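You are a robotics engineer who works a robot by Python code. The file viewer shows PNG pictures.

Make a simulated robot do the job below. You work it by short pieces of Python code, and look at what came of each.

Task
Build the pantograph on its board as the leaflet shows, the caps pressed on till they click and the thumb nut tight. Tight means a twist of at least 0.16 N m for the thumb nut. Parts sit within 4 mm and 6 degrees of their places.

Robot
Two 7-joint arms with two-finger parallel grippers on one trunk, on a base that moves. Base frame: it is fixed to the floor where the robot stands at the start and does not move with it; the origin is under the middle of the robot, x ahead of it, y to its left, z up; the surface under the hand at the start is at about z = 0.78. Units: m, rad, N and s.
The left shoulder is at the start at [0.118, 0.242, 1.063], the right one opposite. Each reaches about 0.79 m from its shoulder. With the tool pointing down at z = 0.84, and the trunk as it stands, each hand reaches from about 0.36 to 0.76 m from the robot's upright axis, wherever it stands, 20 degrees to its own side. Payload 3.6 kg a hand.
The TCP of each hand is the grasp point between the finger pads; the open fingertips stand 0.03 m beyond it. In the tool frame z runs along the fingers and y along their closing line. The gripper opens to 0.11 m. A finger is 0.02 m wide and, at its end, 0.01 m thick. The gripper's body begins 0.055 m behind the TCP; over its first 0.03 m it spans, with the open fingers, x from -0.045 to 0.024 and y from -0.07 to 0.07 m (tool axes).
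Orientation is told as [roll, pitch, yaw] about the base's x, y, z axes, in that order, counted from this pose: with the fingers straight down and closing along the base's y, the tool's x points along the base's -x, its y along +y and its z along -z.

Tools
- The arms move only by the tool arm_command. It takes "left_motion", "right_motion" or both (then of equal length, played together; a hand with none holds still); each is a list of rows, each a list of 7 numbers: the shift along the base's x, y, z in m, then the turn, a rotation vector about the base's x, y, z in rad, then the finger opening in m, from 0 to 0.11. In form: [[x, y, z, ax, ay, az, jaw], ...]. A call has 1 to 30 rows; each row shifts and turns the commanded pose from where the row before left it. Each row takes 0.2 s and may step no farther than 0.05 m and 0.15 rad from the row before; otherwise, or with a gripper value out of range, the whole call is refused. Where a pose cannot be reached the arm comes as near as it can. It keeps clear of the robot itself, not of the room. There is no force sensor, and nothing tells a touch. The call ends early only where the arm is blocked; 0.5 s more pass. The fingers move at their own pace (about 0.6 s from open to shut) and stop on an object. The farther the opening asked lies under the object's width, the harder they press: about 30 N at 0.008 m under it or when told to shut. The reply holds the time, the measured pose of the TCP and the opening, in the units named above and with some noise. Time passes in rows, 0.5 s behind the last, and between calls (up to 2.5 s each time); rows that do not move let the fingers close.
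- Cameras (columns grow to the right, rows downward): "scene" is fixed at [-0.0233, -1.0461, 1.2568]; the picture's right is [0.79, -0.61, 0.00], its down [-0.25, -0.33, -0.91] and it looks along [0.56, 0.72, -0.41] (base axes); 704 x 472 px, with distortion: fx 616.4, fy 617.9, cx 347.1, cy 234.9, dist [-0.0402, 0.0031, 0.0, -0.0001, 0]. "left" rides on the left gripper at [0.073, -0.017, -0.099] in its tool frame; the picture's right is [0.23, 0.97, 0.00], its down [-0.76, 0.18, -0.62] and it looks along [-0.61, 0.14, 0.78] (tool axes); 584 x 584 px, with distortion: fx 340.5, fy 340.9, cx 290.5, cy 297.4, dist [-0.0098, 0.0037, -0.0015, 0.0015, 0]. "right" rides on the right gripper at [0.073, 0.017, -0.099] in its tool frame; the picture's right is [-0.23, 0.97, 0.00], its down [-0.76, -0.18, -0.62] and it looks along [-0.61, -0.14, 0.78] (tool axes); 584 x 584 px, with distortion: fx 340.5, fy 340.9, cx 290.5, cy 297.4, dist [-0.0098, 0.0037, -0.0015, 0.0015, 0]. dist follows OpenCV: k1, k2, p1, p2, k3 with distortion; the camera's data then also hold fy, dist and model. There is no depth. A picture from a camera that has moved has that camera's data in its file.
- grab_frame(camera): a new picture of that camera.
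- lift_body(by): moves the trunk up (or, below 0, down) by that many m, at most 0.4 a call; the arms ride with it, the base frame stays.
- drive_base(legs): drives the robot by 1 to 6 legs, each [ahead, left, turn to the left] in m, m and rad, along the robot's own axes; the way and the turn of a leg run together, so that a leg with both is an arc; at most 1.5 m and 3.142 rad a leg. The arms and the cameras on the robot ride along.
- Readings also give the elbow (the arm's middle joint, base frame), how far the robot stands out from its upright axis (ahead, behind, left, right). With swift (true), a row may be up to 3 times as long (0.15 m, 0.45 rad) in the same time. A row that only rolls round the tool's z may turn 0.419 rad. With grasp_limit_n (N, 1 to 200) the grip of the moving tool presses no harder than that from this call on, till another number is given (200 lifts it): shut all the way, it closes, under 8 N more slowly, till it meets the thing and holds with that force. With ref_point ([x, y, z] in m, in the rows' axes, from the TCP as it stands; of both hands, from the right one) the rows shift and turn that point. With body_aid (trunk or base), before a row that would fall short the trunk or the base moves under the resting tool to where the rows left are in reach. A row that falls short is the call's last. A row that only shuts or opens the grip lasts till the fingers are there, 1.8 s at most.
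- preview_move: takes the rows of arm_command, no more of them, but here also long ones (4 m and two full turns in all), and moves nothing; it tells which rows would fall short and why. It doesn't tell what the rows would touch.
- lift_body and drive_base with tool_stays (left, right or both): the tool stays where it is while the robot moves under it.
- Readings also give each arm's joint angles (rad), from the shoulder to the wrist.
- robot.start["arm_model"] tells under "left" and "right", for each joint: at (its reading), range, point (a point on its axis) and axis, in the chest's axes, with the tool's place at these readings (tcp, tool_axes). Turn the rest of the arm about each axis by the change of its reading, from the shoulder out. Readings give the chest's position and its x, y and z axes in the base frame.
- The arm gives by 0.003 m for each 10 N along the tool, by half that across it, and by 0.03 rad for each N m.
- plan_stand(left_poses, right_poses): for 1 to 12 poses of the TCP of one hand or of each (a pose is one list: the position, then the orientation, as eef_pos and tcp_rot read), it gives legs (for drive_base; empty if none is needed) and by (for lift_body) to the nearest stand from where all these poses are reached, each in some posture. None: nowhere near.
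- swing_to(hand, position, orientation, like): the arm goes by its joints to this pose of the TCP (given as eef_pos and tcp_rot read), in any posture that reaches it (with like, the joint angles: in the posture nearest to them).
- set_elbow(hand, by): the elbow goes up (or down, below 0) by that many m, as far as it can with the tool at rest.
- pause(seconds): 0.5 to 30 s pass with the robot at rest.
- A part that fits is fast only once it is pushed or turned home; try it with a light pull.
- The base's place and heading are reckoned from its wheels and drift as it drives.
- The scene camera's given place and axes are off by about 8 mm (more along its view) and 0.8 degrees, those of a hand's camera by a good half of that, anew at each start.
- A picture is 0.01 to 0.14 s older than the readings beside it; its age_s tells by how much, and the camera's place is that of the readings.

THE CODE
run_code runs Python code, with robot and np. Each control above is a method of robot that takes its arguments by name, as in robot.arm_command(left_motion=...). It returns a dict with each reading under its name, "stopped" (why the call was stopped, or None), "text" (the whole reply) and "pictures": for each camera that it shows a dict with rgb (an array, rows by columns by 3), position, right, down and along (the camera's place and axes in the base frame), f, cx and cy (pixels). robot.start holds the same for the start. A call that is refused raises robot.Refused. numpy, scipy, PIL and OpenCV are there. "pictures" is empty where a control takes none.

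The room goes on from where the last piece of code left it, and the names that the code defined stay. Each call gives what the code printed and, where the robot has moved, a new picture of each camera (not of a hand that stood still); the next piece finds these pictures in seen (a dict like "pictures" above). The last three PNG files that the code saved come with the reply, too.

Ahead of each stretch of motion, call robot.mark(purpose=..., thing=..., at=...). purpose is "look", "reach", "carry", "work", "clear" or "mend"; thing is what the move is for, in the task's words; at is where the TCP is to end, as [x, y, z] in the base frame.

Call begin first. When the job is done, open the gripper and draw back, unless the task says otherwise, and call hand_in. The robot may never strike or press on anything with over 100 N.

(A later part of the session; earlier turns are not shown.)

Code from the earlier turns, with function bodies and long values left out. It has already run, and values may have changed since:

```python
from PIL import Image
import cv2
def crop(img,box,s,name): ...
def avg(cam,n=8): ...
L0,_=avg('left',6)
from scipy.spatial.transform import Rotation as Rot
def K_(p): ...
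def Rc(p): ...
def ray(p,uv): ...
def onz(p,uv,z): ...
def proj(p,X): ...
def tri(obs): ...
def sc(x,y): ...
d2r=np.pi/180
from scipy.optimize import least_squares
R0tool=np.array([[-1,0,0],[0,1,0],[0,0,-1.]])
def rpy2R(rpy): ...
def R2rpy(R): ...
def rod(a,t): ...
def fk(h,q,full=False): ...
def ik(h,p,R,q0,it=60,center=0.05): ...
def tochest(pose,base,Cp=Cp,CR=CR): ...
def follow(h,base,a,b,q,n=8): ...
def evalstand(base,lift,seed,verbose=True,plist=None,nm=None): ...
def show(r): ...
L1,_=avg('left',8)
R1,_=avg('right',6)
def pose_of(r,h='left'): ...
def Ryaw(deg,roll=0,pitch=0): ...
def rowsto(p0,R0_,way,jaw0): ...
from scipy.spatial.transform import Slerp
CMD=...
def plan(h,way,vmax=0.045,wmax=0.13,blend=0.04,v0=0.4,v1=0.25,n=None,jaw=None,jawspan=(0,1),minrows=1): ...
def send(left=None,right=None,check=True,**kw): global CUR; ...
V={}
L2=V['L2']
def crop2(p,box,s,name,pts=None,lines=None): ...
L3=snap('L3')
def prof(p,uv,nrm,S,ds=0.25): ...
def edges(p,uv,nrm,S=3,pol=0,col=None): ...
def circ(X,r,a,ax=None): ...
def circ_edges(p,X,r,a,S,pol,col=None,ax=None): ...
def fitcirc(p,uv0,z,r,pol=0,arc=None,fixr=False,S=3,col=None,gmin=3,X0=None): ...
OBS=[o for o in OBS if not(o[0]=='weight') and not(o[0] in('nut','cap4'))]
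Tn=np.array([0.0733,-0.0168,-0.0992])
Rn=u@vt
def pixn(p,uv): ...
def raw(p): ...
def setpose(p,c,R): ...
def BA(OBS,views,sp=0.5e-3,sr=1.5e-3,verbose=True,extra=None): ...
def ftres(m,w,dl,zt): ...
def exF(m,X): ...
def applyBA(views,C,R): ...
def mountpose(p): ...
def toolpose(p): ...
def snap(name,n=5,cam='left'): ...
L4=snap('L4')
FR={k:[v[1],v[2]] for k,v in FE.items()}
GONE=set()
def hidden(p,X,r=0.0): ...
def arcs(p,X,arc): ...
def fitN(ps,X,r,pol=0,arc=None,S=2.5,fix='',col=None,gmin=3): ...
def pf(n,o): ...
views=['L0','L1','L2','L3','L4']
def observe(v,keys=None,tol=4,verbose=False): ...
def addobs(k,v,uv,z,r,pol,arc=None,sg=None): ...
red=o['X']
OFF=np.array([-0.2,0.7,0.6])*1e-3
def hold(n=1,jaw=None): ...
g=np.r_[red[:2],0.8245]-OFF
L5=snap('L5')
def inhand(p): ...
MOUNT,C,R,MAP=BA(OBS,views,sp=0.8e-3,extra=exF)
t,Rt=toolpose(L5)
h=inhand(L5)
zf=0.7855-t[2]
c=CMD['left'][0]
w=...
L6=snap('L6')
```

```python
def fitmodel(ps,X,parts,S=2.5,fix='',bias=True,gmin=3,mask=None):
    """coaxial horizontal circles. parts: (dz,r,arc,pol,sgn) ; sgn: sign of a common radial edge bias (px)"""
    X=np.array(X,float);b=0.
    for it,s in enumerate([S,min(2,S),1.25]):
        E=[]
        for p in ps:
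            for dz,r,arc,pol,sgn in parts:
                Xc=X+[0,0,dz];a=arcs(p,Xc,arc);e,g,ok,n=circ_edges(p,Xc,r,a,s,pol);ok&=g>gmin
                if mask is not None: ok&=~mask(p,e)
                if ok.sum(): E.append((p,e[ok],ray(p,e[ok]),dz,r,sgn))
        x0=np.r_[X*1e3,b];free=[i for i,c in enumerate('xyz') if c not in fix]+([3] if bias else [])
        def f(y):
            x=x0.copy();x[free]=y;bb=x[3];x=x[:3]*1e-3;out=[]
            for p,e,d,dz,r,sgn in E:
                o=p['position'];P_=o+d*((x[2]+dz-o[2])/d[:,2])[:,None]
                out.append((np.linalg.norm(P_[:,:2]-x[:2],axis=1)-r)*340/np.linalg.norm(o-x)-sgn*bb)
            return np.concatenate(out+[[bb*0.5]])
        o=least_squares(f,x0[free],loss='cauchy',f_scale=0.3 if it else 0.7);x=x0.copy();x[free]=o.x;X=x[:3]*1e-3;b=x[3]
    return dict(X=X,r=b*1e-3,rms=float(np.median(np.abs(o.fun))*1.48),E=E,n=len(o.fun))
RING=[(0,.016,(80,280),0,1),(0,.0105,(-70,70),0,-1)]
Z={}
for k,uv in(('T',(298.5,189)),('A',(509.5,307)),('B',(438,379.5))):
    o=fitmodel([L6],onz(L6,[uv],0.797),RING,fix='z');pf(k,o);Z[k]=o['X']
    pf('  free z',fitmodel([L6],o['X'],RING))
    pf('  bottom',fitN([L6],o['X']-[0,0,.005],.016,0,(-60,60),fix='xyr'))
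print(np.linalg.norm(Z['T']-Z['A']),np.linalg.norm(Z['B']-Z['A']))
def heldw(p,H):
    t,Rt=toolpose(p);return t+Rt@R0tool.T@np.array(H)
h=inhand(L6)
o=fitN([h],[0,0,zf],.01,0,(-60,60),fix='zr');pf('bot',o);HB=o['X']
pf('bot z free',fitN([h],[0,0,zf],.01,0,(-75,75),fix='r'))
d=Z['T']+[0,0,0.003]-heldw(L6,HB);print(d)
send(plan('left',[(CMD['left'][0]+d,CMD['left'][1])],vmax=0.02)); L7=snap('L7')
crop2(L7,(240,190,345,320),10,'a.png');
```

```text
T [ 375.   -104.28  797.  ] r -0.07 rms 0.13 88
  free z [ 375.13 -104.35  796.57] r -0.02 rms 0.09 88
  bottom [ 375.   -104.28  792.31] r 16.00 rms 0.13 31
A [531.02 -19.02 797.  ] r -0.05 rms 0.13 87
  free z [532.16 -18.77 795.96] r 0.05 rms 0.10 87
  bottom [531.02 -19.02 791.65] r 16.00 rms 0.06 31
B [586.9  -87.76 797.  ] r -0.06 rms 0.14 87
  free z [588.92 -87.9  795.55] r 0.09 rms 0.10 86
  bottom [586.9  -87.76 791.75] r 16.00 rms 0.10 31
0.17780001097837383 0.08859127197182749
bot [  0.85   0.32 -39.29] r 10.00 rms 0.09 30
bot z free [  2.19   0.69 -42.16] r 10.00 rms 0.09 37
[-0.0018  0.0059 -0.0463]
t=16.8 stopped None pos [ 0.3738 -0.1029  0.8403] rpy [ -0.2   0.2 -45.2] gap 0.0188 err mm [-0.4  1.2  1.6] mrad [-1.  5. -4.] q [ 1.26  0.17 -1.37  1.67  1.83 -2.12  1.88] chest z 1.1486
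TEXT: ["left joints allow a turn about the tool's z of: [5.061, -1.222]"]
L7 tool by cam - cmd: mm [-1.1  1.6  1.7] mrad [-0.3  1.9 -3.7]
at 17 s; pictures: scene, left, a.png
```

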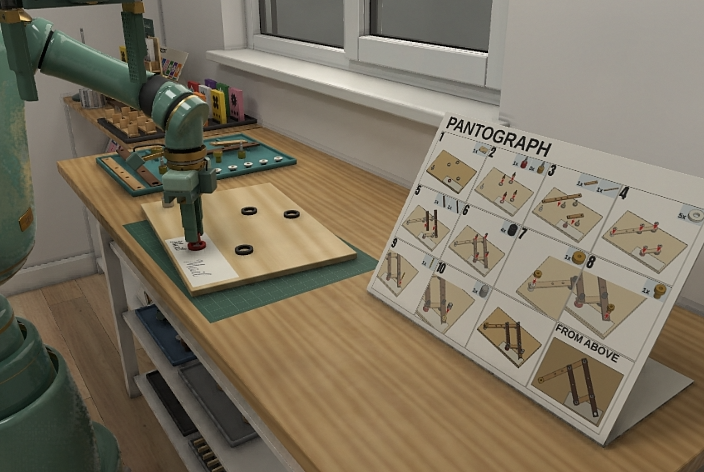

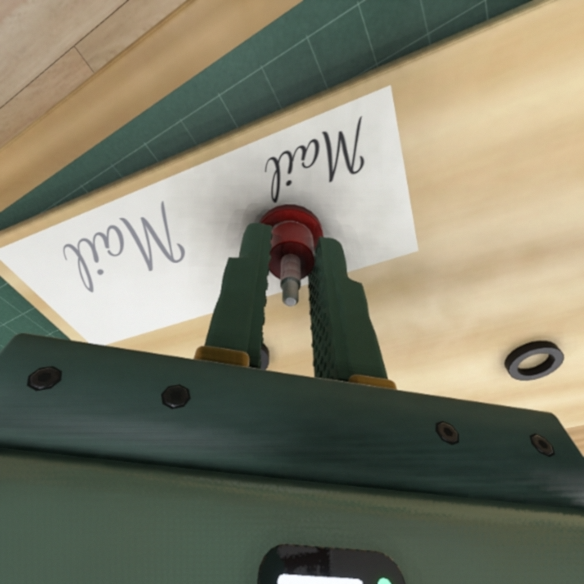

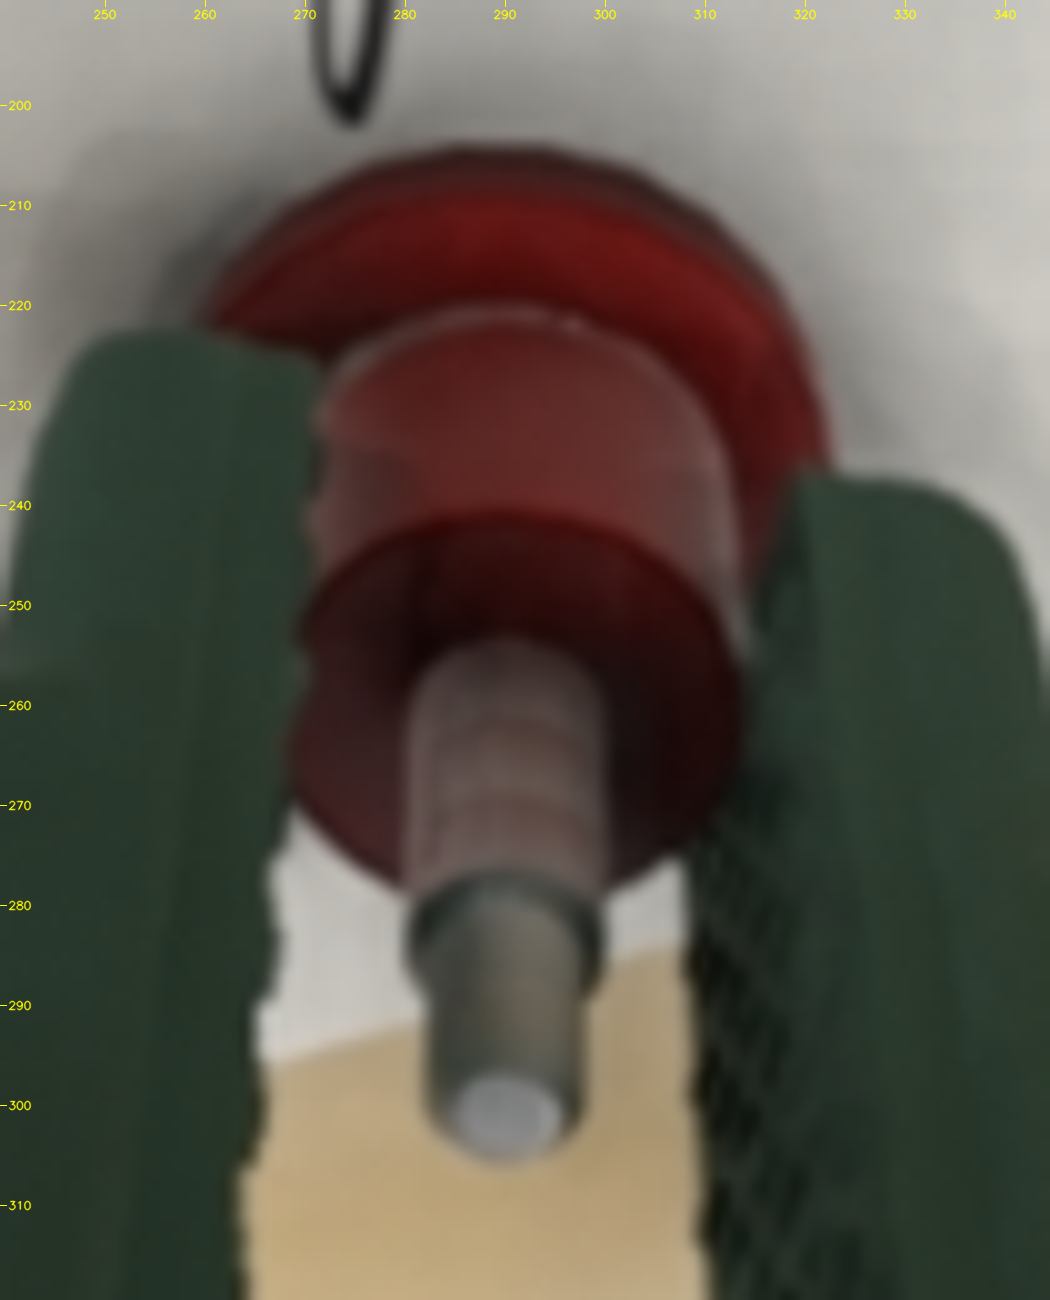

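```python
ZB=0.792
def handmask(p):
    """True where the picture is free of the hand"""
    H=inhand(p);g=p['read']['left_finger_gap']/2 if 'read' in p else .055
    m=np.ones((584,584),np.uint8)
    cv2.fillPoly(m,[np.array([[0,325],[583,405],[583,583],[0,583]])],0)
    for sgn in(-1,1):
        for (z0,z1,th) in((-0.031,-0.012,0.013),(-0.012,0.055,0.02)):
            P_=np.array([[x,sgn*y,z] for x in(-.012,.012) for y in(g-0.001,g+th) for z in(z0,z1)])
            cv2.fillConvexPoly(m,cv2.convexHull(np.round(proj(H,P_)).astype(np.int32)),0)
    if g<0.02:
        P_=np.array([[x,y,z] for x in(-.02,.02) for y in(-.02,.02) for z in(-0.045,0.05)])
        cv2.fillConvexPoly(m,cv2.convexHull(np.round(proj(H,P_)).astype(np.int32)),0)
    return cv2.erode(m,np.ones((5,5),np.uint8))
def fastproj(p,X):
    c=(X-p['position'])@Rc(p);x=c[...,0]/c[...,2];y=c[...,1]/c[...,2];k1,k2,p1,p2,k3=p['dist'];r2=x*x+y*y;f=1+k1*r2+k2*r2*r2
    u=p['f']*(x*f+2*p1*x*y+p2*(r2+2*x*x))+p['cx'];v=p['fy']*(y*f+p1*(r2+2*y*y)+2*p2*x*y)+p['cy']
    bad=(c[...,2]<0.02)|(r2>3);return np.where(bad,-99,u),np.where(bad,-99,v)
def ortho(p,z,box,res=0.0005,mask=False):
    xs=np.arange(box[0],box[1],res);ys=np.arange(box[2],box[3],res)
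    G=np.stack(list(np.meshgrid(xs,ys,indexing='ij'))+[np.full((len(xs),len(ys)),z)],-1)
    u,v=fastproj(p,G);u=u.astype(np.float32);v=v.astype(np.float32)
    im=cv2.remap(p['f32'].astype(np.float32),u,v,cv2.INTER_CUBIC)
    if mask:
        m=handmask(p);m[:3]=0;m[-3:]=0;m[:,:3]=0;m[:,-3:]=0
        return im,cv2.remap(m,u,v,cv2.INTER_NEAREST),G
    return im
def matches(p,ref,z,box,keep=None,res=0.0005,W=14,Sr=8):
    a,ma,G=ortho(ref,z,box,res,True);b,mb,_=ortho(p,z,box,res,True)
    def pre(i):
        g=np.log(i.mean(2).clip(1)+8);return (cv2.GaussianBlur(g,(0,0),1.2)-cv2.GaussianBlur(g,(0,0),6)).astype(np.float32)
    A,B=pre(a),pre(b);m=ma&mb
    if keep is not None: m=m&keep(G).astype(np.uint8)
    m=cv2.erode(m,np.ones((2*W+5,2*W+5),np.uint8));k=W+Sr+1;m[:k]=0;m[-k:]=0;m[:,:k]=0;m[:,-k:]=0
    c=cv2.goodFeaturesToTrack(A,120,0.02,14,mask=m,blockSize=13)
    out=[]
    if c is None: return out
    for j,i in c.reshape(-1,2).astype(int):
        T=A[i-W:i+W+1,j-W:j+W+1];r=cv2.matchTemplate(B[i-W-Sr:i+W+Sr+1,j-W-Sr:j+W+Sr+1],T,cv2.TM_CCOEFF_NORMED)
        y,x=np.unravel_index(r.argmax(),r.shape)
        if r.max()<0.85 or min(x,y)==0 or max(x,y)==2*Sr: continue
        q=r[y-1:y+2,x-1:x+2].astype(float);g=np.array([q[2,1]-q[0,1],q[1,2]-q[1,0]])/2
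        Hh=np.array([[q[2,1]-2*q[1,1]+q[0,1],(q[2,2]+q[0,0]-q[0,2]-q[2,0])/4],[0,q[1,2]-2*q[1,1]+q[1,0]]]);Hh[1,0]=Hh[0,1]
        if np.linalg.eigvalsh(Hh).max()>-0.01: continue
        d=np.array([y,x])-Sr-np.linalg.solve(Hh,g)
        out.append((G[i,j],proj(p,G[i,j]+np.r_[d*res,0]),0.25))
    return out
def resect(p,M,sp=0.7e-3,sr=2e-3,verbose=True):
    if 'prior' not in p:
        p['prior']=(np.array(p['position']),Rc(p))
    C0,R0_=p['prior'];X=np.array([m[0] for m in M]);nn=pixn(p,[m[1] for m in M]);sg=np.array([m[2] for m in M])
    def f(x):
        c=(X-C0-x[:3]*1e-3)@(Rot.from_rotvec(x[3:]*1e-3).as_matrix()@R0_)
        return np.r_[((c[:,:2]/c[:,2:]-nn)*340.7/sg[:,None]).ravel(),x[:3]/(sp*1e3),x[3:]/(sr*1e3)]
    o=least_squares(f,np.zeros(6),loss='soft_l1',f_scale=1.5);o=least_squares(f,o.x,loss='cauchy',f_scale=2.5)
    setpose(p,C0+o.x[:3]*1e-3,Rot.from_rotvec(o.x[3:]*1e-3).as_matrix()@R0_)
    e=o.fun[:-6].reshape(-1,2)*sg[:,None];t,Rt=toolpose(p)
    if verbose: print('resect n',len(M),'med px %.2f'%np.median(np.linalg.norm(e,axis=1)),'moved',np.round(o.x,1),'| tool-cmd',np.round((t-p['cmd'][0])*1e3,2),np.round(Rot.from_matrix(Rt@p['cmd'][1].T).as_rotvec()*1e3,1))
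    return e
bc=np.array([[0.3750,0.163],[0.661,0.108],[0.585,-0.296],[0.297,-0.246]])
def inpoly(G,poly,marg=0):
    ok=np.ones(G.shape[:-1],bool);c=np.mean(poly,0)
    for a,b in zip(poly,np.roll(poly,-1,0)):
        n=np.array([b[1]-a[1],a[0]-b[0]]);n/=np.linalg.norm(n);n*=np.sign(n@(c-a));ok&=(G[...,:2]-a)@n>marg
    return ok
def keepboard(G):
    ok=inpoly(G,bc,0.002)
    for X in list(Z.values())+[[0.431,-0.173],[0.42,0.1155]]: ok&=np.linalg.norm(G[...,:2]-np.array(X)[:2],axis=-1)>0.02
    return ok
BOX=(0.27,0.68,-0.32,0.18)
M=matches(L7,L6,ZB,BOX,keepboard)
oA=fitmodel([L7],Z['A'],RING,fix='z',S=4);M+=[(Z['A'],proj(L7,oA['X']),0.1)]
e=resect(L7,M)
crop2(L7,(0,0,584,420),2,'a.png',pts=[m[1] for m in M])
o=fitN([L7],Z['T']-[0,0,.005],.016,0,(-60,75),fix='zr');pf('T bottom',o)
pf('T top',fitN([L7],Z['T'],.016,0,(-50,50),fix='zr',S=1.5))
print('T',Z['T'],'pin',heldw(L7,HB),'diff mm',(Z['T']-heldw(L7,HB))*1e3)
```

```text
resect n 22 med px 0.04 moved [ 0.5 -0.1 -0.9 -0.9  1.6  1.8] | tool-cmd [-0.68  1.54  0.75] [-1.2  3.4 -1.9]
T bottom [ 375.06 -104.29  792.  ] r 16.00 rms 0.16 32
T top [ 375.13 -104.24  797.  ] r 16.00 rms 0.10 25
T [ 0.375  -0.1043  0.797 ] pin [ 0.3742 -0.103   0.8002] diff mm [ 0.779  -1.2945 -3.1515]
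at 17 s; pictures: a.png
```

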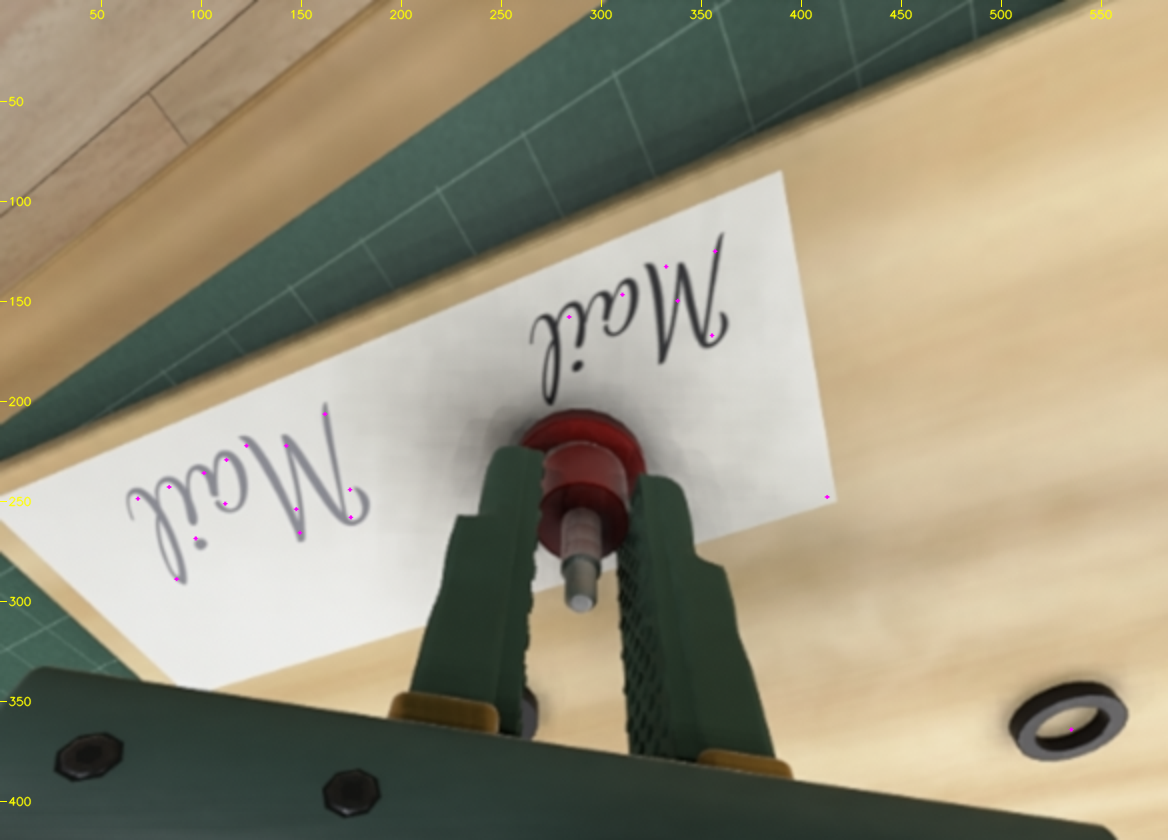

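```python
def nudge(d,rows=2,R=None,jaw=None,extra=0):
    c,R0_,j=CMD['left'];R1_=R0_ if R is None else R;sl=Slerp([0,1],Rot.from_matrix([R0_,R1_]))
    w=[(c+np.array(d)*s,sl(s).as_matrix(),j if jaw is None else jaw) for s in np.linspace(0,1,rows+1)[1:]]
    return w+[w[-1]]*extra
d=Z['T']+[0,0,0.0012]-heldw(L7,HB)
send(nudge(d,1)); L8=snap('L8')
M=matches(L8,L6,ZB,BOX,keepboard);oA=fitmodel([L8],Z['A'],RING,fix='z',S=4);M+=[(Z['A'],proj(L8,oA['X']),0.1)];e=resect(L8,M)
print('diff mm',(Z['T']-heldw(L8,HB))*1e3)
crop2(L8,(240,190,345,320),8,'a.png');
```

```text
t=17.2 stopped None pos [ 0.3748 -0.1028  0.838 ] rpy [ -0.1   0.1 -45.2] gap 0.0188 err mm [-0.2  2.6  1.3] mrad [ 1.  2. -4.] q [ 1.26  0.17 -1.37  1.66  1.82 -2.12  1.88] chest z 1.1486
TEXT: ["left joints allow a turn about the tool's z of: [5.061, -1.222]"]
L8 tool by cam - cmd: mm [0.4 0.8 1.3] mrad [-0.1  3.7 -1.9]
resect n 23 med px 0.11 moved [-0.7  0.8 -0.7  0.2  1.  -0.8] | tool-cmd [-0.44  1.55  0.59] [ 0.1  4.7 -2.7]
diff mm [-0.1919 -0.0593 -1.0373]
at 17 s; pictures: scene, a.png
```

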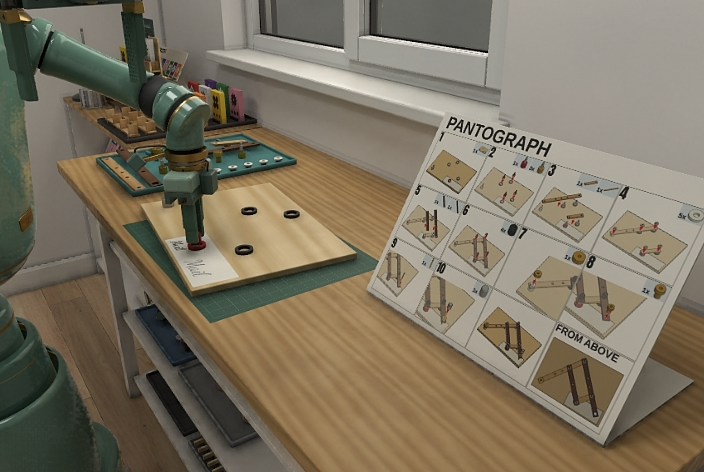

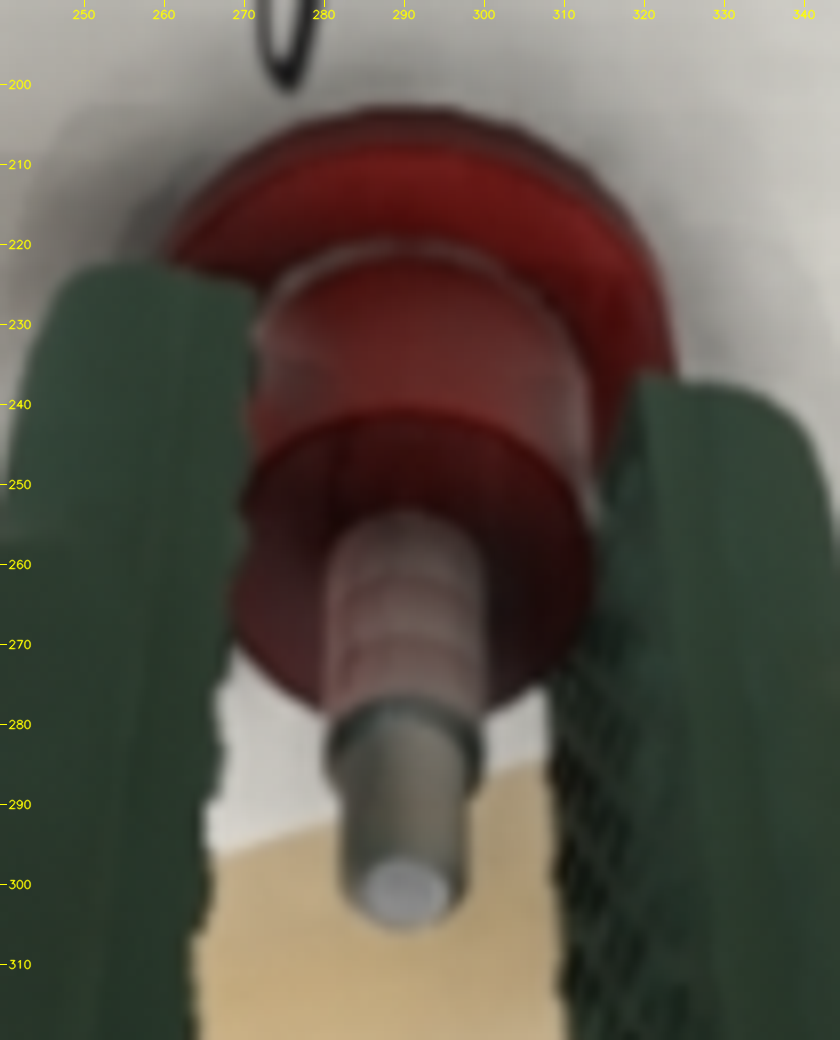

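```python
d=Z['T']+[0,0,-0.005]-heldw(L8,HB);d[:2]*=0.7
send(nudge(d,2)); L9=snap('L9')
M=matches(L9,L6,ZB,BOX,keepboard);oA=fitmodel([L9],Z['A'],RING,fix='z',S=4);M+=[(Z['A'],proj(L9,oA['X']),0.1)];e=resect(L9,M)
print('diff mm',(Z['T']-heldw(L9,HB))*1e3)
for p in (L6,L9): pf('tip',fitN([inhand(p)],[0.001,0,zf+.043],.0022,-1,fix='z'))
crop2(L9,(240,190,345,320),8,'a.png');
```

```text
t=18.1 stopped None pos [ 0.3749 -0.1042  0.8326] rpy [ -0.1   0.1 -45.3] gap 0.0188 err mm [0.  1.2 1.9] mrad [-1.  2. -5.] q [ 1.25  0.17 -1.37  1.65  1.8  -2.11  1.86] chest z 1.1486
TEXT: ["left joints allow a turn about the tool's z of: [5.061, -1.222]"]
L9 tool by cam - cmd: mm [0.1 1.4 1.3] mrad [-0.2  2.  -0.9]
resect n 21 med px 0.07 moved [ 0.3 -0.3 -0.7 -0.1  2.1 -0.9] | tool-cmd [0.22 1.05 0.46] [-0.2  4.1 -1.7]
diff mm [-0.7408  0.5016  5.1298]
tip [0.59 0.22 3.71] r 1.78 rms 0.35 54
tip [0.63 0.3  3.71] r 1.74 rms 0.30 56
at 18 s; pictures: scene, left, a.png
```

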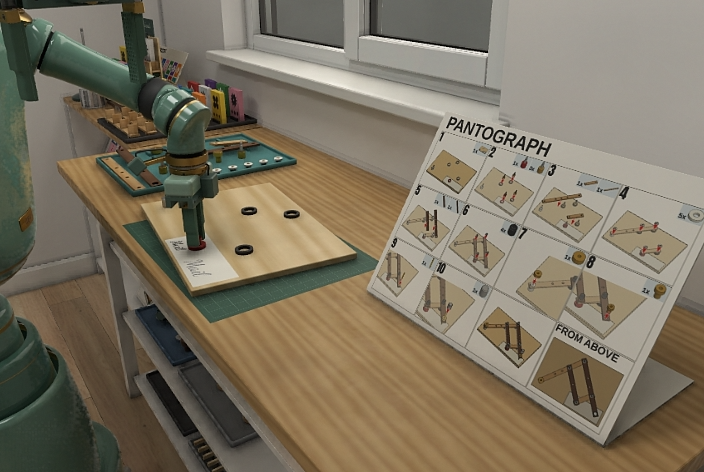

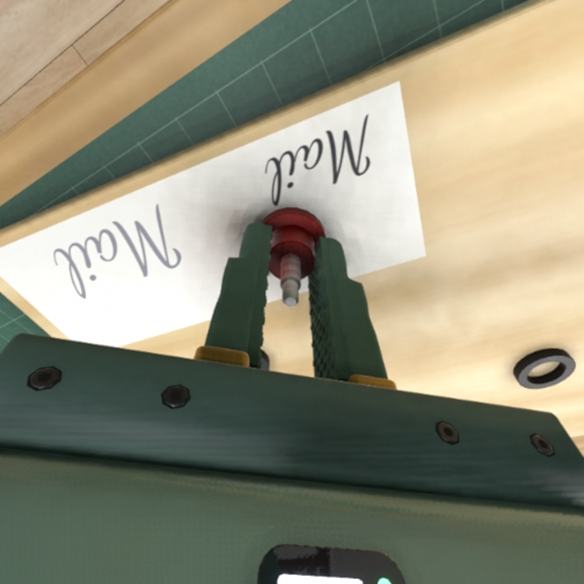

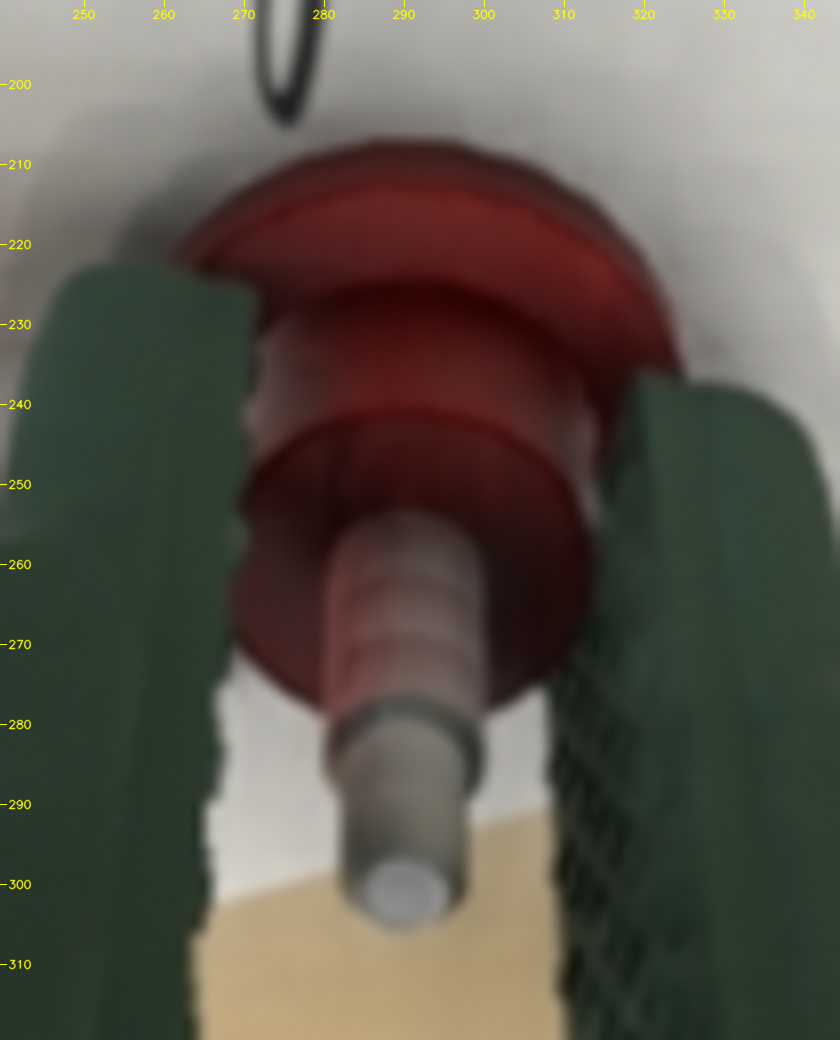

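```python
robot.mark(purpose='clear',thing='red pin',at=[0.375,-0.104,0.88])
send(hold(1,0.036)); L10=snap('L10')
M=matches(L10,L6,ZB,BOX,keepboard);oA=fitmodel([L10],Z['A'],RING,fix='z',S=4);M+=[(Z['A'],proj(L10,oA['X']),0.1)];e=resect(L10,M)
print('T',Z['T'])
pf('top',fitN([L10],Z['T']+[0,0,.0125],.0099,0,(-140,140),fix='z'))
pf('tip',fitN([L10],Z['T']+[0,0,.038],.0021,-1,fix='z'))
crop2(L10,(240,190,345,320),8,'a.png');
```

```text
t=18.7 stopped None pos [ 0.3748 -0.1042  0.8325] rpy [ -0.1   0.1 -45.3] gap 0.0356 err mm [-0.1  1.2  1.8] mrad [-1.  2. -5.] q [ 1.25  0.17 -1.37  1.65  1.8  -2.11  1.86] chest z 1.1486
TEXT: ["left joints allow a turn about the tool's z of: [5.061, -1.222]"]
L10 tool by cam - cmd: mm [-0.   1.3  1.2] mrad [ 0.   2.4 -0.9]
resect n 19 med px 0.08 moved [ 0.2 -0.  -1.7 -1.2  0.8 -0.9] | tool-cmd [ 0.04  1.12 -0.48] [-1.2  3.2 -1.9]
T [ 0.375  -0.1043  0.797 ]
top [ 374.6  -103.76  809.5 ] r 9.96 rms 0.12 59
tip [ 374.93 -103.69  835.  ] r 1.84 rms 0.25 60
at 19 s; pictures: scene, left, a.png
```

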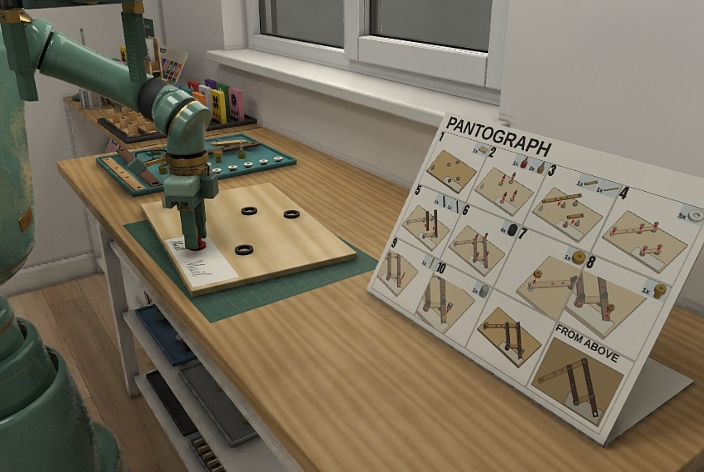

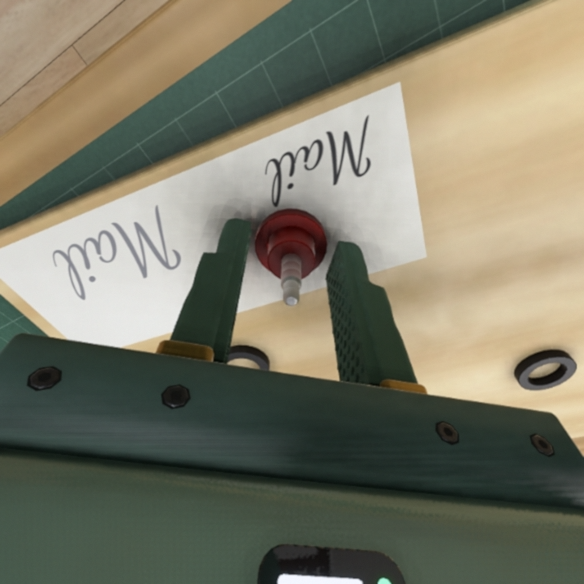

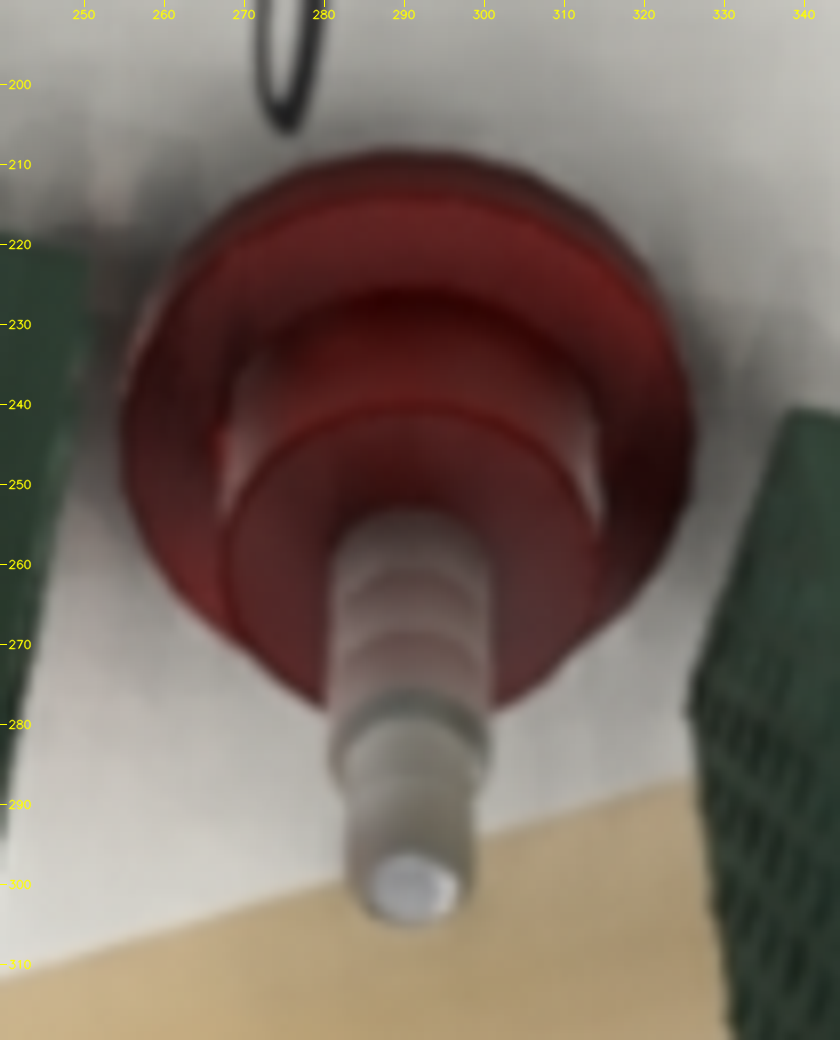

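```python
PT={}
def T2(n,obs):
    X,e=tri([(V[v],uv) for v,uv in obs]);PT[n]=X;print(n,X,np.abs(e).max());return X
for n,a,b in [('cap1',(339.3,172.2),(159.5,212.5)),('cap3',(376.2,163),(184.2,178)),('cap2',(344.3,205.5),None)]:
    X0=onz(L1,[a],0.804);o=fitN([L1]+([L2] if b else []),X0,.0057,-1,fix='z');pf(n,o);PT[n]=o['X']
pf('cap4 top',fitN([L2,L3,L4,L5],MAP['cap4'],.0057,-1))
pf('cap4 bot',fitN([L2,L3,L4,L5],[*MAP['cap4'][:2],.786],.009,1,(-70,70),fix='xy'))
o=fitN([L1,L2,L3,L4,L5],[.574,.4235,.807],.009,-1,(100,260));pf('weight top',o);PT['weight']=o['X']
o=fitN([L0,L1,L3,L4],[.555,.517,.80],.016,-1,(90,270));pf('nut top',o);PT['nut']=o['X']
T2('pencil top',[('L1',(306.5,169.8)),('L2',(71,256.5)),('L0',(185.5,307))])
im=ortho(L1,0.79,(0.38,0.84,0.21,0.57),0.0004);im=np.clip(im,0,255).astype(np.uint8)[::-1,::-1].copy()
def gridlab(im,box,res):
    for x in np.arange(np.ceil(box[0]*50)/50,box[1],0.02):
        i=int((box[1]-x)/res);cv2.line(im,(0,i),(10,i),(255,255,0),1);cv2.putText(im,'%.2f'%x,(12,i+4),0,0.4,(255,255,0),1,cv2.LINE_AA)
    for y in np.arange(np.ceil(box[2]*50)/50,box[3],0.02):
        j=int((box[3]-y)/res);cv2.line(im,(j,0),(j,10),(255,255,0),1);cv2.putText(im,'%.2f'%y,(j-14,22),0,0.4,(255,255,0),1,cv2.LINE_AA)
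    return im
def topview(p,z,box,res=0.0004): return gridlab(np.clip(ortho(p,z,box,res),0,255).astype(np.uint8)[::-1,::-1].copy(),box,res)
Image.fromarray(np.hstack([topview(L1,0.793,(0.38,0.84,0.21,0.57)),topview(L2,0.793,(0.38,0.84,0.21,0.57))])).save('a.png')
crop2(L5,(0,0,280,360),4,'b.png');
```

```text
cap1 [539.9  304.97 804.  ] r 5.51 rms 0.19 120
cap3 [543.1  349.86 804.  ] r 5.52 rms 0.22 120
cap2 [584.6  301.64 804.  ] r 5.34 rms 0.15 60
cap4 top [606.1  499.05 804.09] r 5.55 rms 0.19 240
cap4 bot [606.09 499.04 787.22] r 9.20 rms 0.20 137
weight top [574.3  423.37 807.97] r 9.31 rms 0.26 193
nut top [556.5  517.61 801.4 ] r 16.67 rms 0.35 26
pencil top [0.5034 0.2705 0.87  ] 0.4
at 19 s; pictures: a.png, b.png
```

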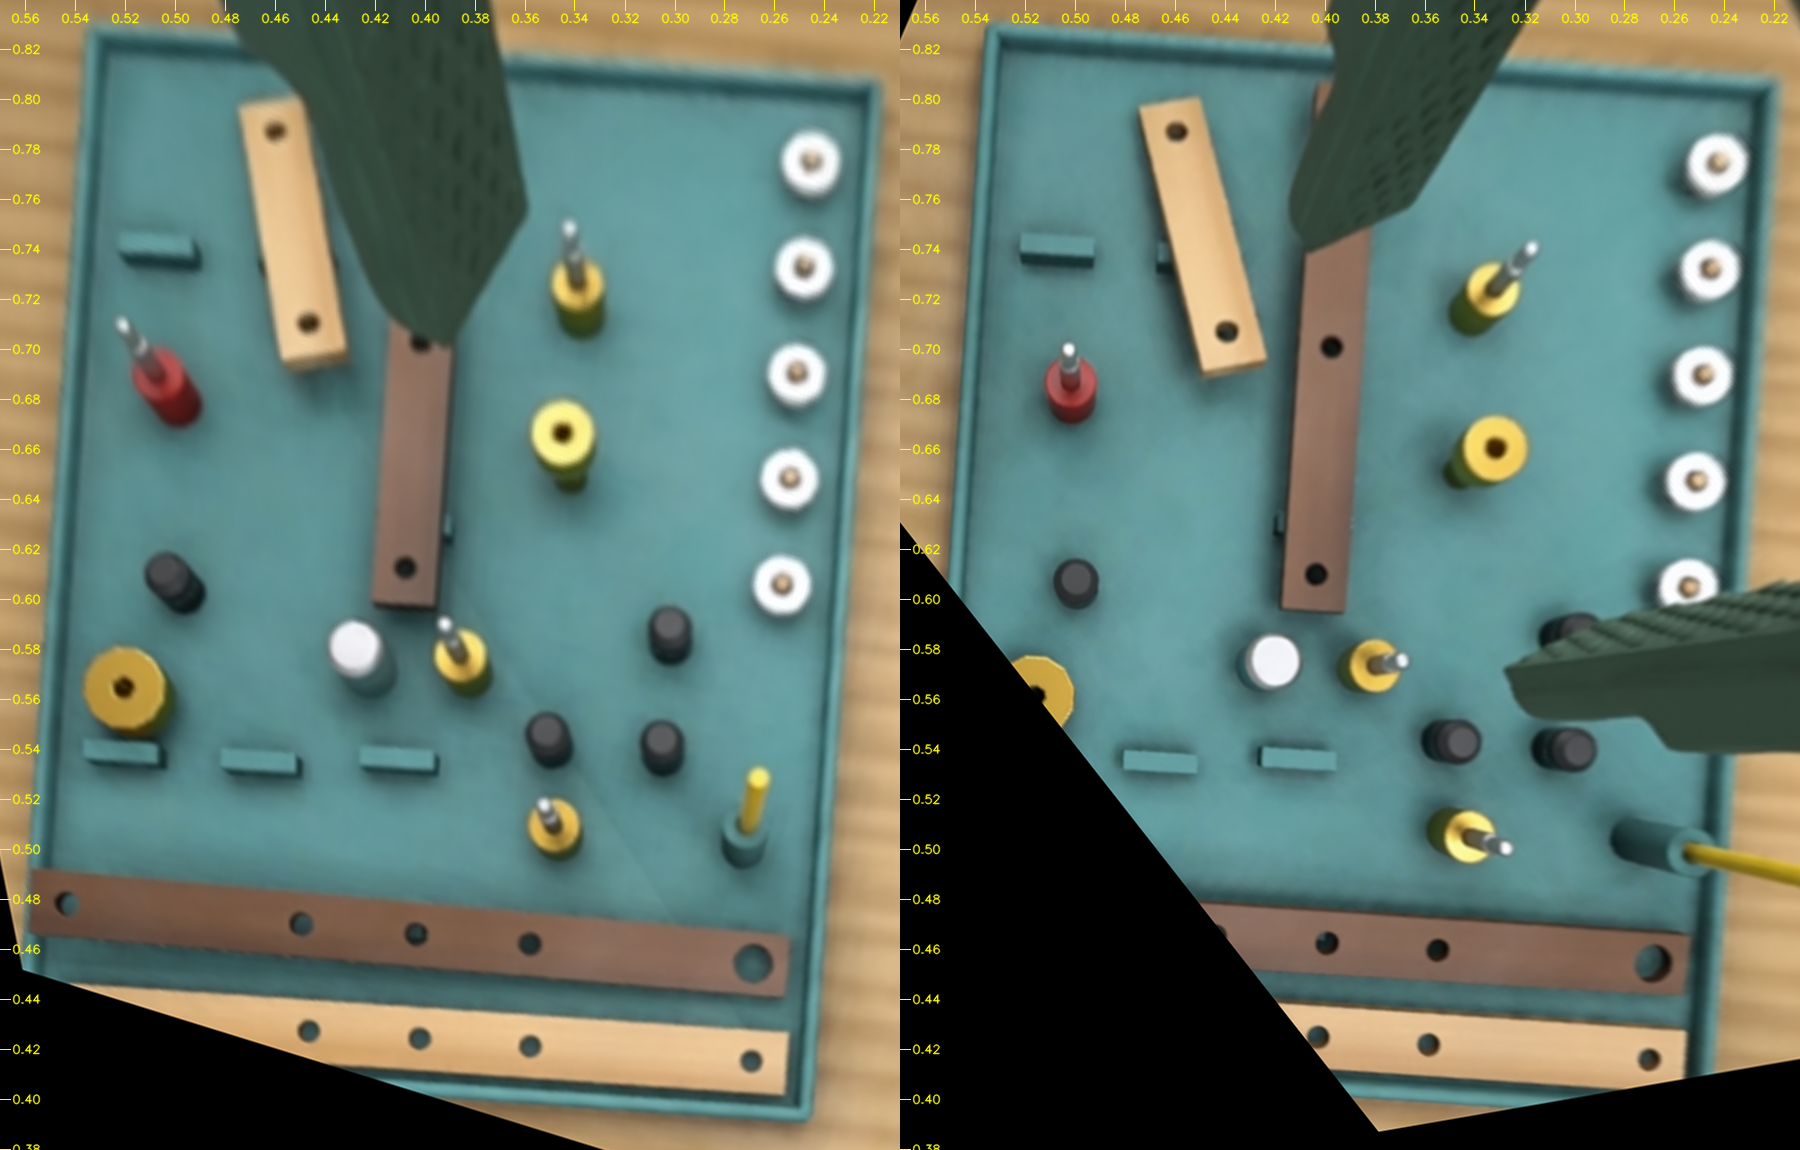

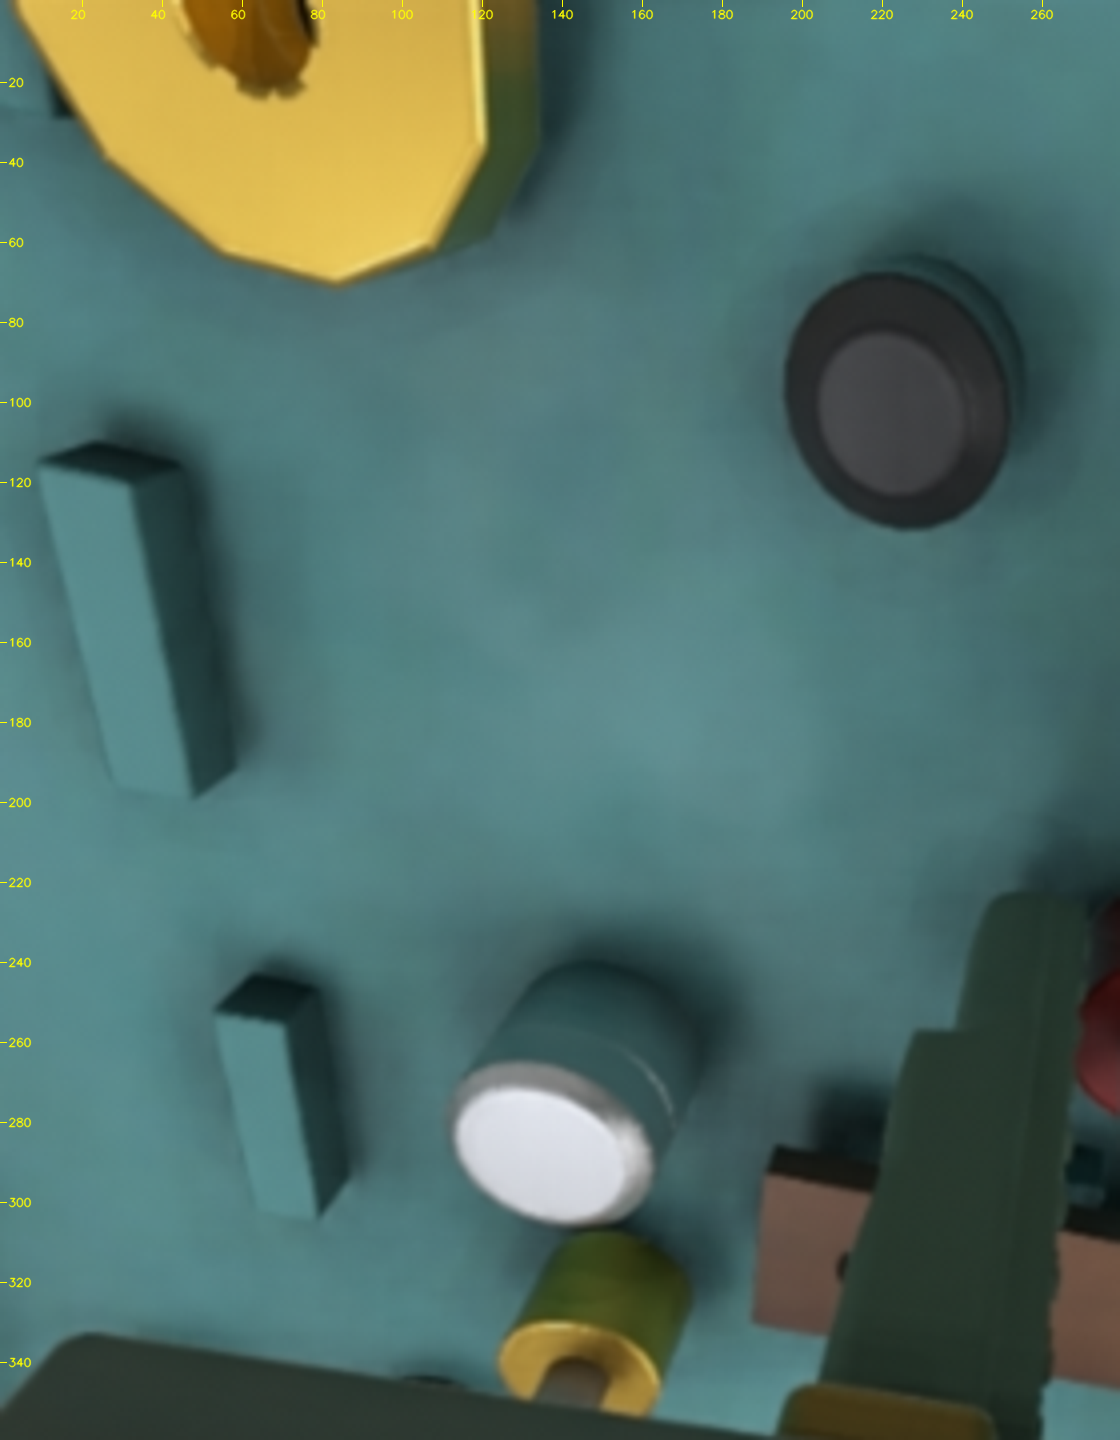

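```python
def discpts(x,y,r): a=np.linspace(0,2*np.pi,40,endpoint=False);return np.c_[x+r*np.cos(a),y+r*np.sin(a)]
def barpts(a,b,ext=0.014,w=0.0128):
    a=np.array(a);b=np.array(b);u=(b-a)/np.linalg.norm(b-a);n=np.array([-u[1],u[0],0]);n/=np.linalg.norm(n);L=np.linalg.norm(b-a)
    s=np.arange(-ext,L+ext,0.002);t=np.linspace(-w,w,14)
    return np.r_[[a+u*k+n*w for k in s],[a+u*k-n*w for k in s],[a-u*ext+n*k for k in t],[a+u*(L+ext)+n*k for k in t]]
def cyl(x,y,r,z): return np.c_[discpts(x,y,r),np.full(40,z)]
PT['b1']=MAP['b1top'].copy();PT['b2']=MAP['b2top'].copy();PT['b3']=np.array([0.7188,0.3376,0.803])
OB={}
for k in('b1','b2','b3'): OB[k]=np.r_[cyl(*PT[k][:2],.01,.803),cyl(*PT[k][:2],.004,.829)]
PT['cap4']=MAP['cap4'].copy()
for k in('cap1','cap2','cap3','cap4'): OB[k]=cyl(*PT[k][:2],.0092,.804)
OB['weight']=cyl(*PT['weight'][:2],.0115,.808);OB['nut']=cyl(*PT['nut'][:2],.0168,.802);OB['sleeve']=cyl(*MAP['sleeve'][:2],.0122,.8135)
OB['pencil']=np.r_[cyl(.5034,.2705,.009,.82),cyl(.5034,.2705,.004,.87)]
for k in range(1,6): OB['w%d'%k]=cyl(*MAP['w%d'%k][:2],.0112,.797)
OB['sd']=barpts(MAP['sda'],2*MAP['sdb']-MAP['sda']);OB['sl']=barpts(MAP['sla'],MAP['slb'])
OB['ld']=barpts(MAP['ld0'],MAP['ld0']+1.5*(MAP['ld3']-MAP['ld0']));OB['ll']=barpts(MAP['ll0'],MAP['ll0']+1.5*(MAP['ll3']-MAP['ll0']))
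for i,(x,y) in enumerate([(.535,.41),(.534,.465),(.538,.521),(.741,.507),(.737,.452),(.628,.404)]): OB['rest%d'%i]=barpts([x,y-.012,.7945],[x+.0015,y+.012,.7945],.003,.0035)
tc=np.array([[.3975,.2505],[.8035,.2225],[.8245,.530],[.4185,.558]])
OB['rim']=np.concatenate([np.c_[np.linspace(a,b,200),np.full(200,.798)] for a,b in zip(tc,np.roll(tc,-1,0))])
def clearance(pos,yaw,jaw,skip=(),OBx=None):
    c,s=np.cos(yaw*d2r),np.sin(yaw*d2r);best=(1,None)
    for k,P_ in (OBx or OB).items():
        if k in skip or k in GONE: continue
        d=P_-pos;x=d[:,0]*c+d[:,1]*s;y=-d[:,0]*s+d[:,1]*c;z=d[:,2]
        for (x0,x1,y0,y1,zb) in((-.0105,.0105,jaw/2,jaw/2+.011,-.03),(-.012,.012,jaw/2,jaw/2+.017,-.012),(-.026,.046,0,.07,.055),(-.10,.0,0,.05,.075)):
            dx=np.maximum(0,np.maximum(x0-x,x-x1));dy=np.maximum(0,np.maximum(y0-np.abs(y),np.abs(y)-y1));dz=np.maximum(0,zb-z)
            m=np.sqrt(dx**2+dy**2+dz**2).min()
            if m<best[0]:best=(m,k)
    return round(best[0]*1e3,1),best[1]
for k in('b1','b2','b3'):
    print(k,[(y,)+clearance(np.r_[PT[k][:2],.8245],y,.030,[k]) for y in range(-105,31,15)])
```

```text
b1 [(-105, np.float64(0.0), 'cap3'), (-90, np.float64(1.4), 'cap3'), (-75, np.float64(0.9), 'cap3'), (-60, np.float64(0.1), 'cap3'), (-45, np.float64(4.1), 'cap3'), (-30, np.float64(9.5), 'pencil'), (-15, np.float64(9.5), 'pencil'), (0, np.float64(9.8), 'pencil'), (15, np.float64(9.5), 'pencil'), (30, np.float64(9.7), 'ld')]
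b2 [(-105, np.float64(5.0), 'sd'), (-90, np.float64(0.0), 'sd'), (-75, np.float64(0.0), 'sd'), (-60, np.float64(0.0), 'sd'), (-45, np.float64(0.0), 'sd'), (-30, np.float64(0.0), 'sd'), (-15, np.float64(1.7), 'weight'), (0, np.float64(2.7), 'weight'), (15, np.float64(1.0), 'weight'), (30, np.float64(2.2), 'weight')]
b3 [(-105, np.float64(20.4), 'sleeve'), (-90, np.float64(21.4), 'sleeve'), (-75, np.float64(19.4), 'sleeve'), (-60, np.float64(21.3), 'sleeve'), (-45, np.float64(19.5), 'sd'), (-30, np.float64(18.0), 'sd'), (-15, np.float64(18.2), 'sd'), (0, np.float64(18.9), 'sd'), (15, np.float64(17.9), 'sd'), (30, np.float64(18.6), 'sd')]
at 19 s; pictures: none, as the robot has not moved
```

```python
MAP['cap1']=PT['cap1'];MAP['cap3']=PT['cap3'];MAP['cap2']=PT['cap2']
for k in('cap1','cap2','cap3'):FR[k]=[.0056,-1]
def trayfix(v,verbose=False,skip=()):
    p=V[v];got=observe(v,[k for k in MAP if k not in skip],verbose=verbose)
    M=[(MAP[k],uv,sg*(3 if k in('cap1','cap2','cap3') else 1.3)) for k,vv,uv,sg in OBS if vv==v and k in MAP]
    print(got)
    if M: return resect(p,M)
OFF=np.array([0,0.8,0.4])*1e-3
robot.mark(purpose='reach',thing='brass pin',at=[*PT['b1'][:2],0.8245])
c=CMD['left'][0]
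w=plan('left',[(c+[0,0,0.07],Ryaw(-45)),([0.54,0.17,0.94],Ryaw(-33)),([0.53,0.335,0.93],Ryaw(-26)),(np.r_[PT['b1'][:2],0.872]-OFF,Ryaw(-25))],blend=0.05,jaw=0.034)
print(len(w)); r=send(w); p=snap('L11'); 
q=r['pictures']['left'];print(q['age_s'],p['age_s'],q['position'],p['raw'][0],np.abs(q['rgb'].astype(float)-p['f32']).mean())
trayfix('L11',True,skip=('b1top',))
o=fitN([p],PT['b1'],.0098,-1,(-120,120),fix='z',S=4);pf('b1',o);print(PT['b1'])
crop2(p,(200,130,400,330),6,'a.png',pts=o['E'][0][1]);
```

```text
15
t=22.4 stopped None pos [0.5047 0.3471 0.8743] rpy [  0.1  -0.1 -24.9] gap 0.0351 err mm [-1.8  1.1  2.7] mrad [ 0. -2.  2.] q [ 1.    1.74 -1.19  2.22  1.84 -1.43  1.04] chest z 1.1491
TEXT: ["left joints allow a turn about the tool's z of: [4.014, -1.92]"]
L11 tool by cam - cmd: mm [-0.9  1.5  2.9] mrad [ 2.7 -0.9  2. ]
Traceback (most recent call last):
  File "code35", line 14, in <module>
    q=r['pictures']['left'];print(q['age_s'],p['age_s'],q['position'],p['raw'][0],np.abs(q['rgb'].astype(float)-p['f32']).mean())
      ~~~~~~~~~~~~~^^^^^^^^
KeyError: 'left'
at 22 s; pictures: scene, left
```

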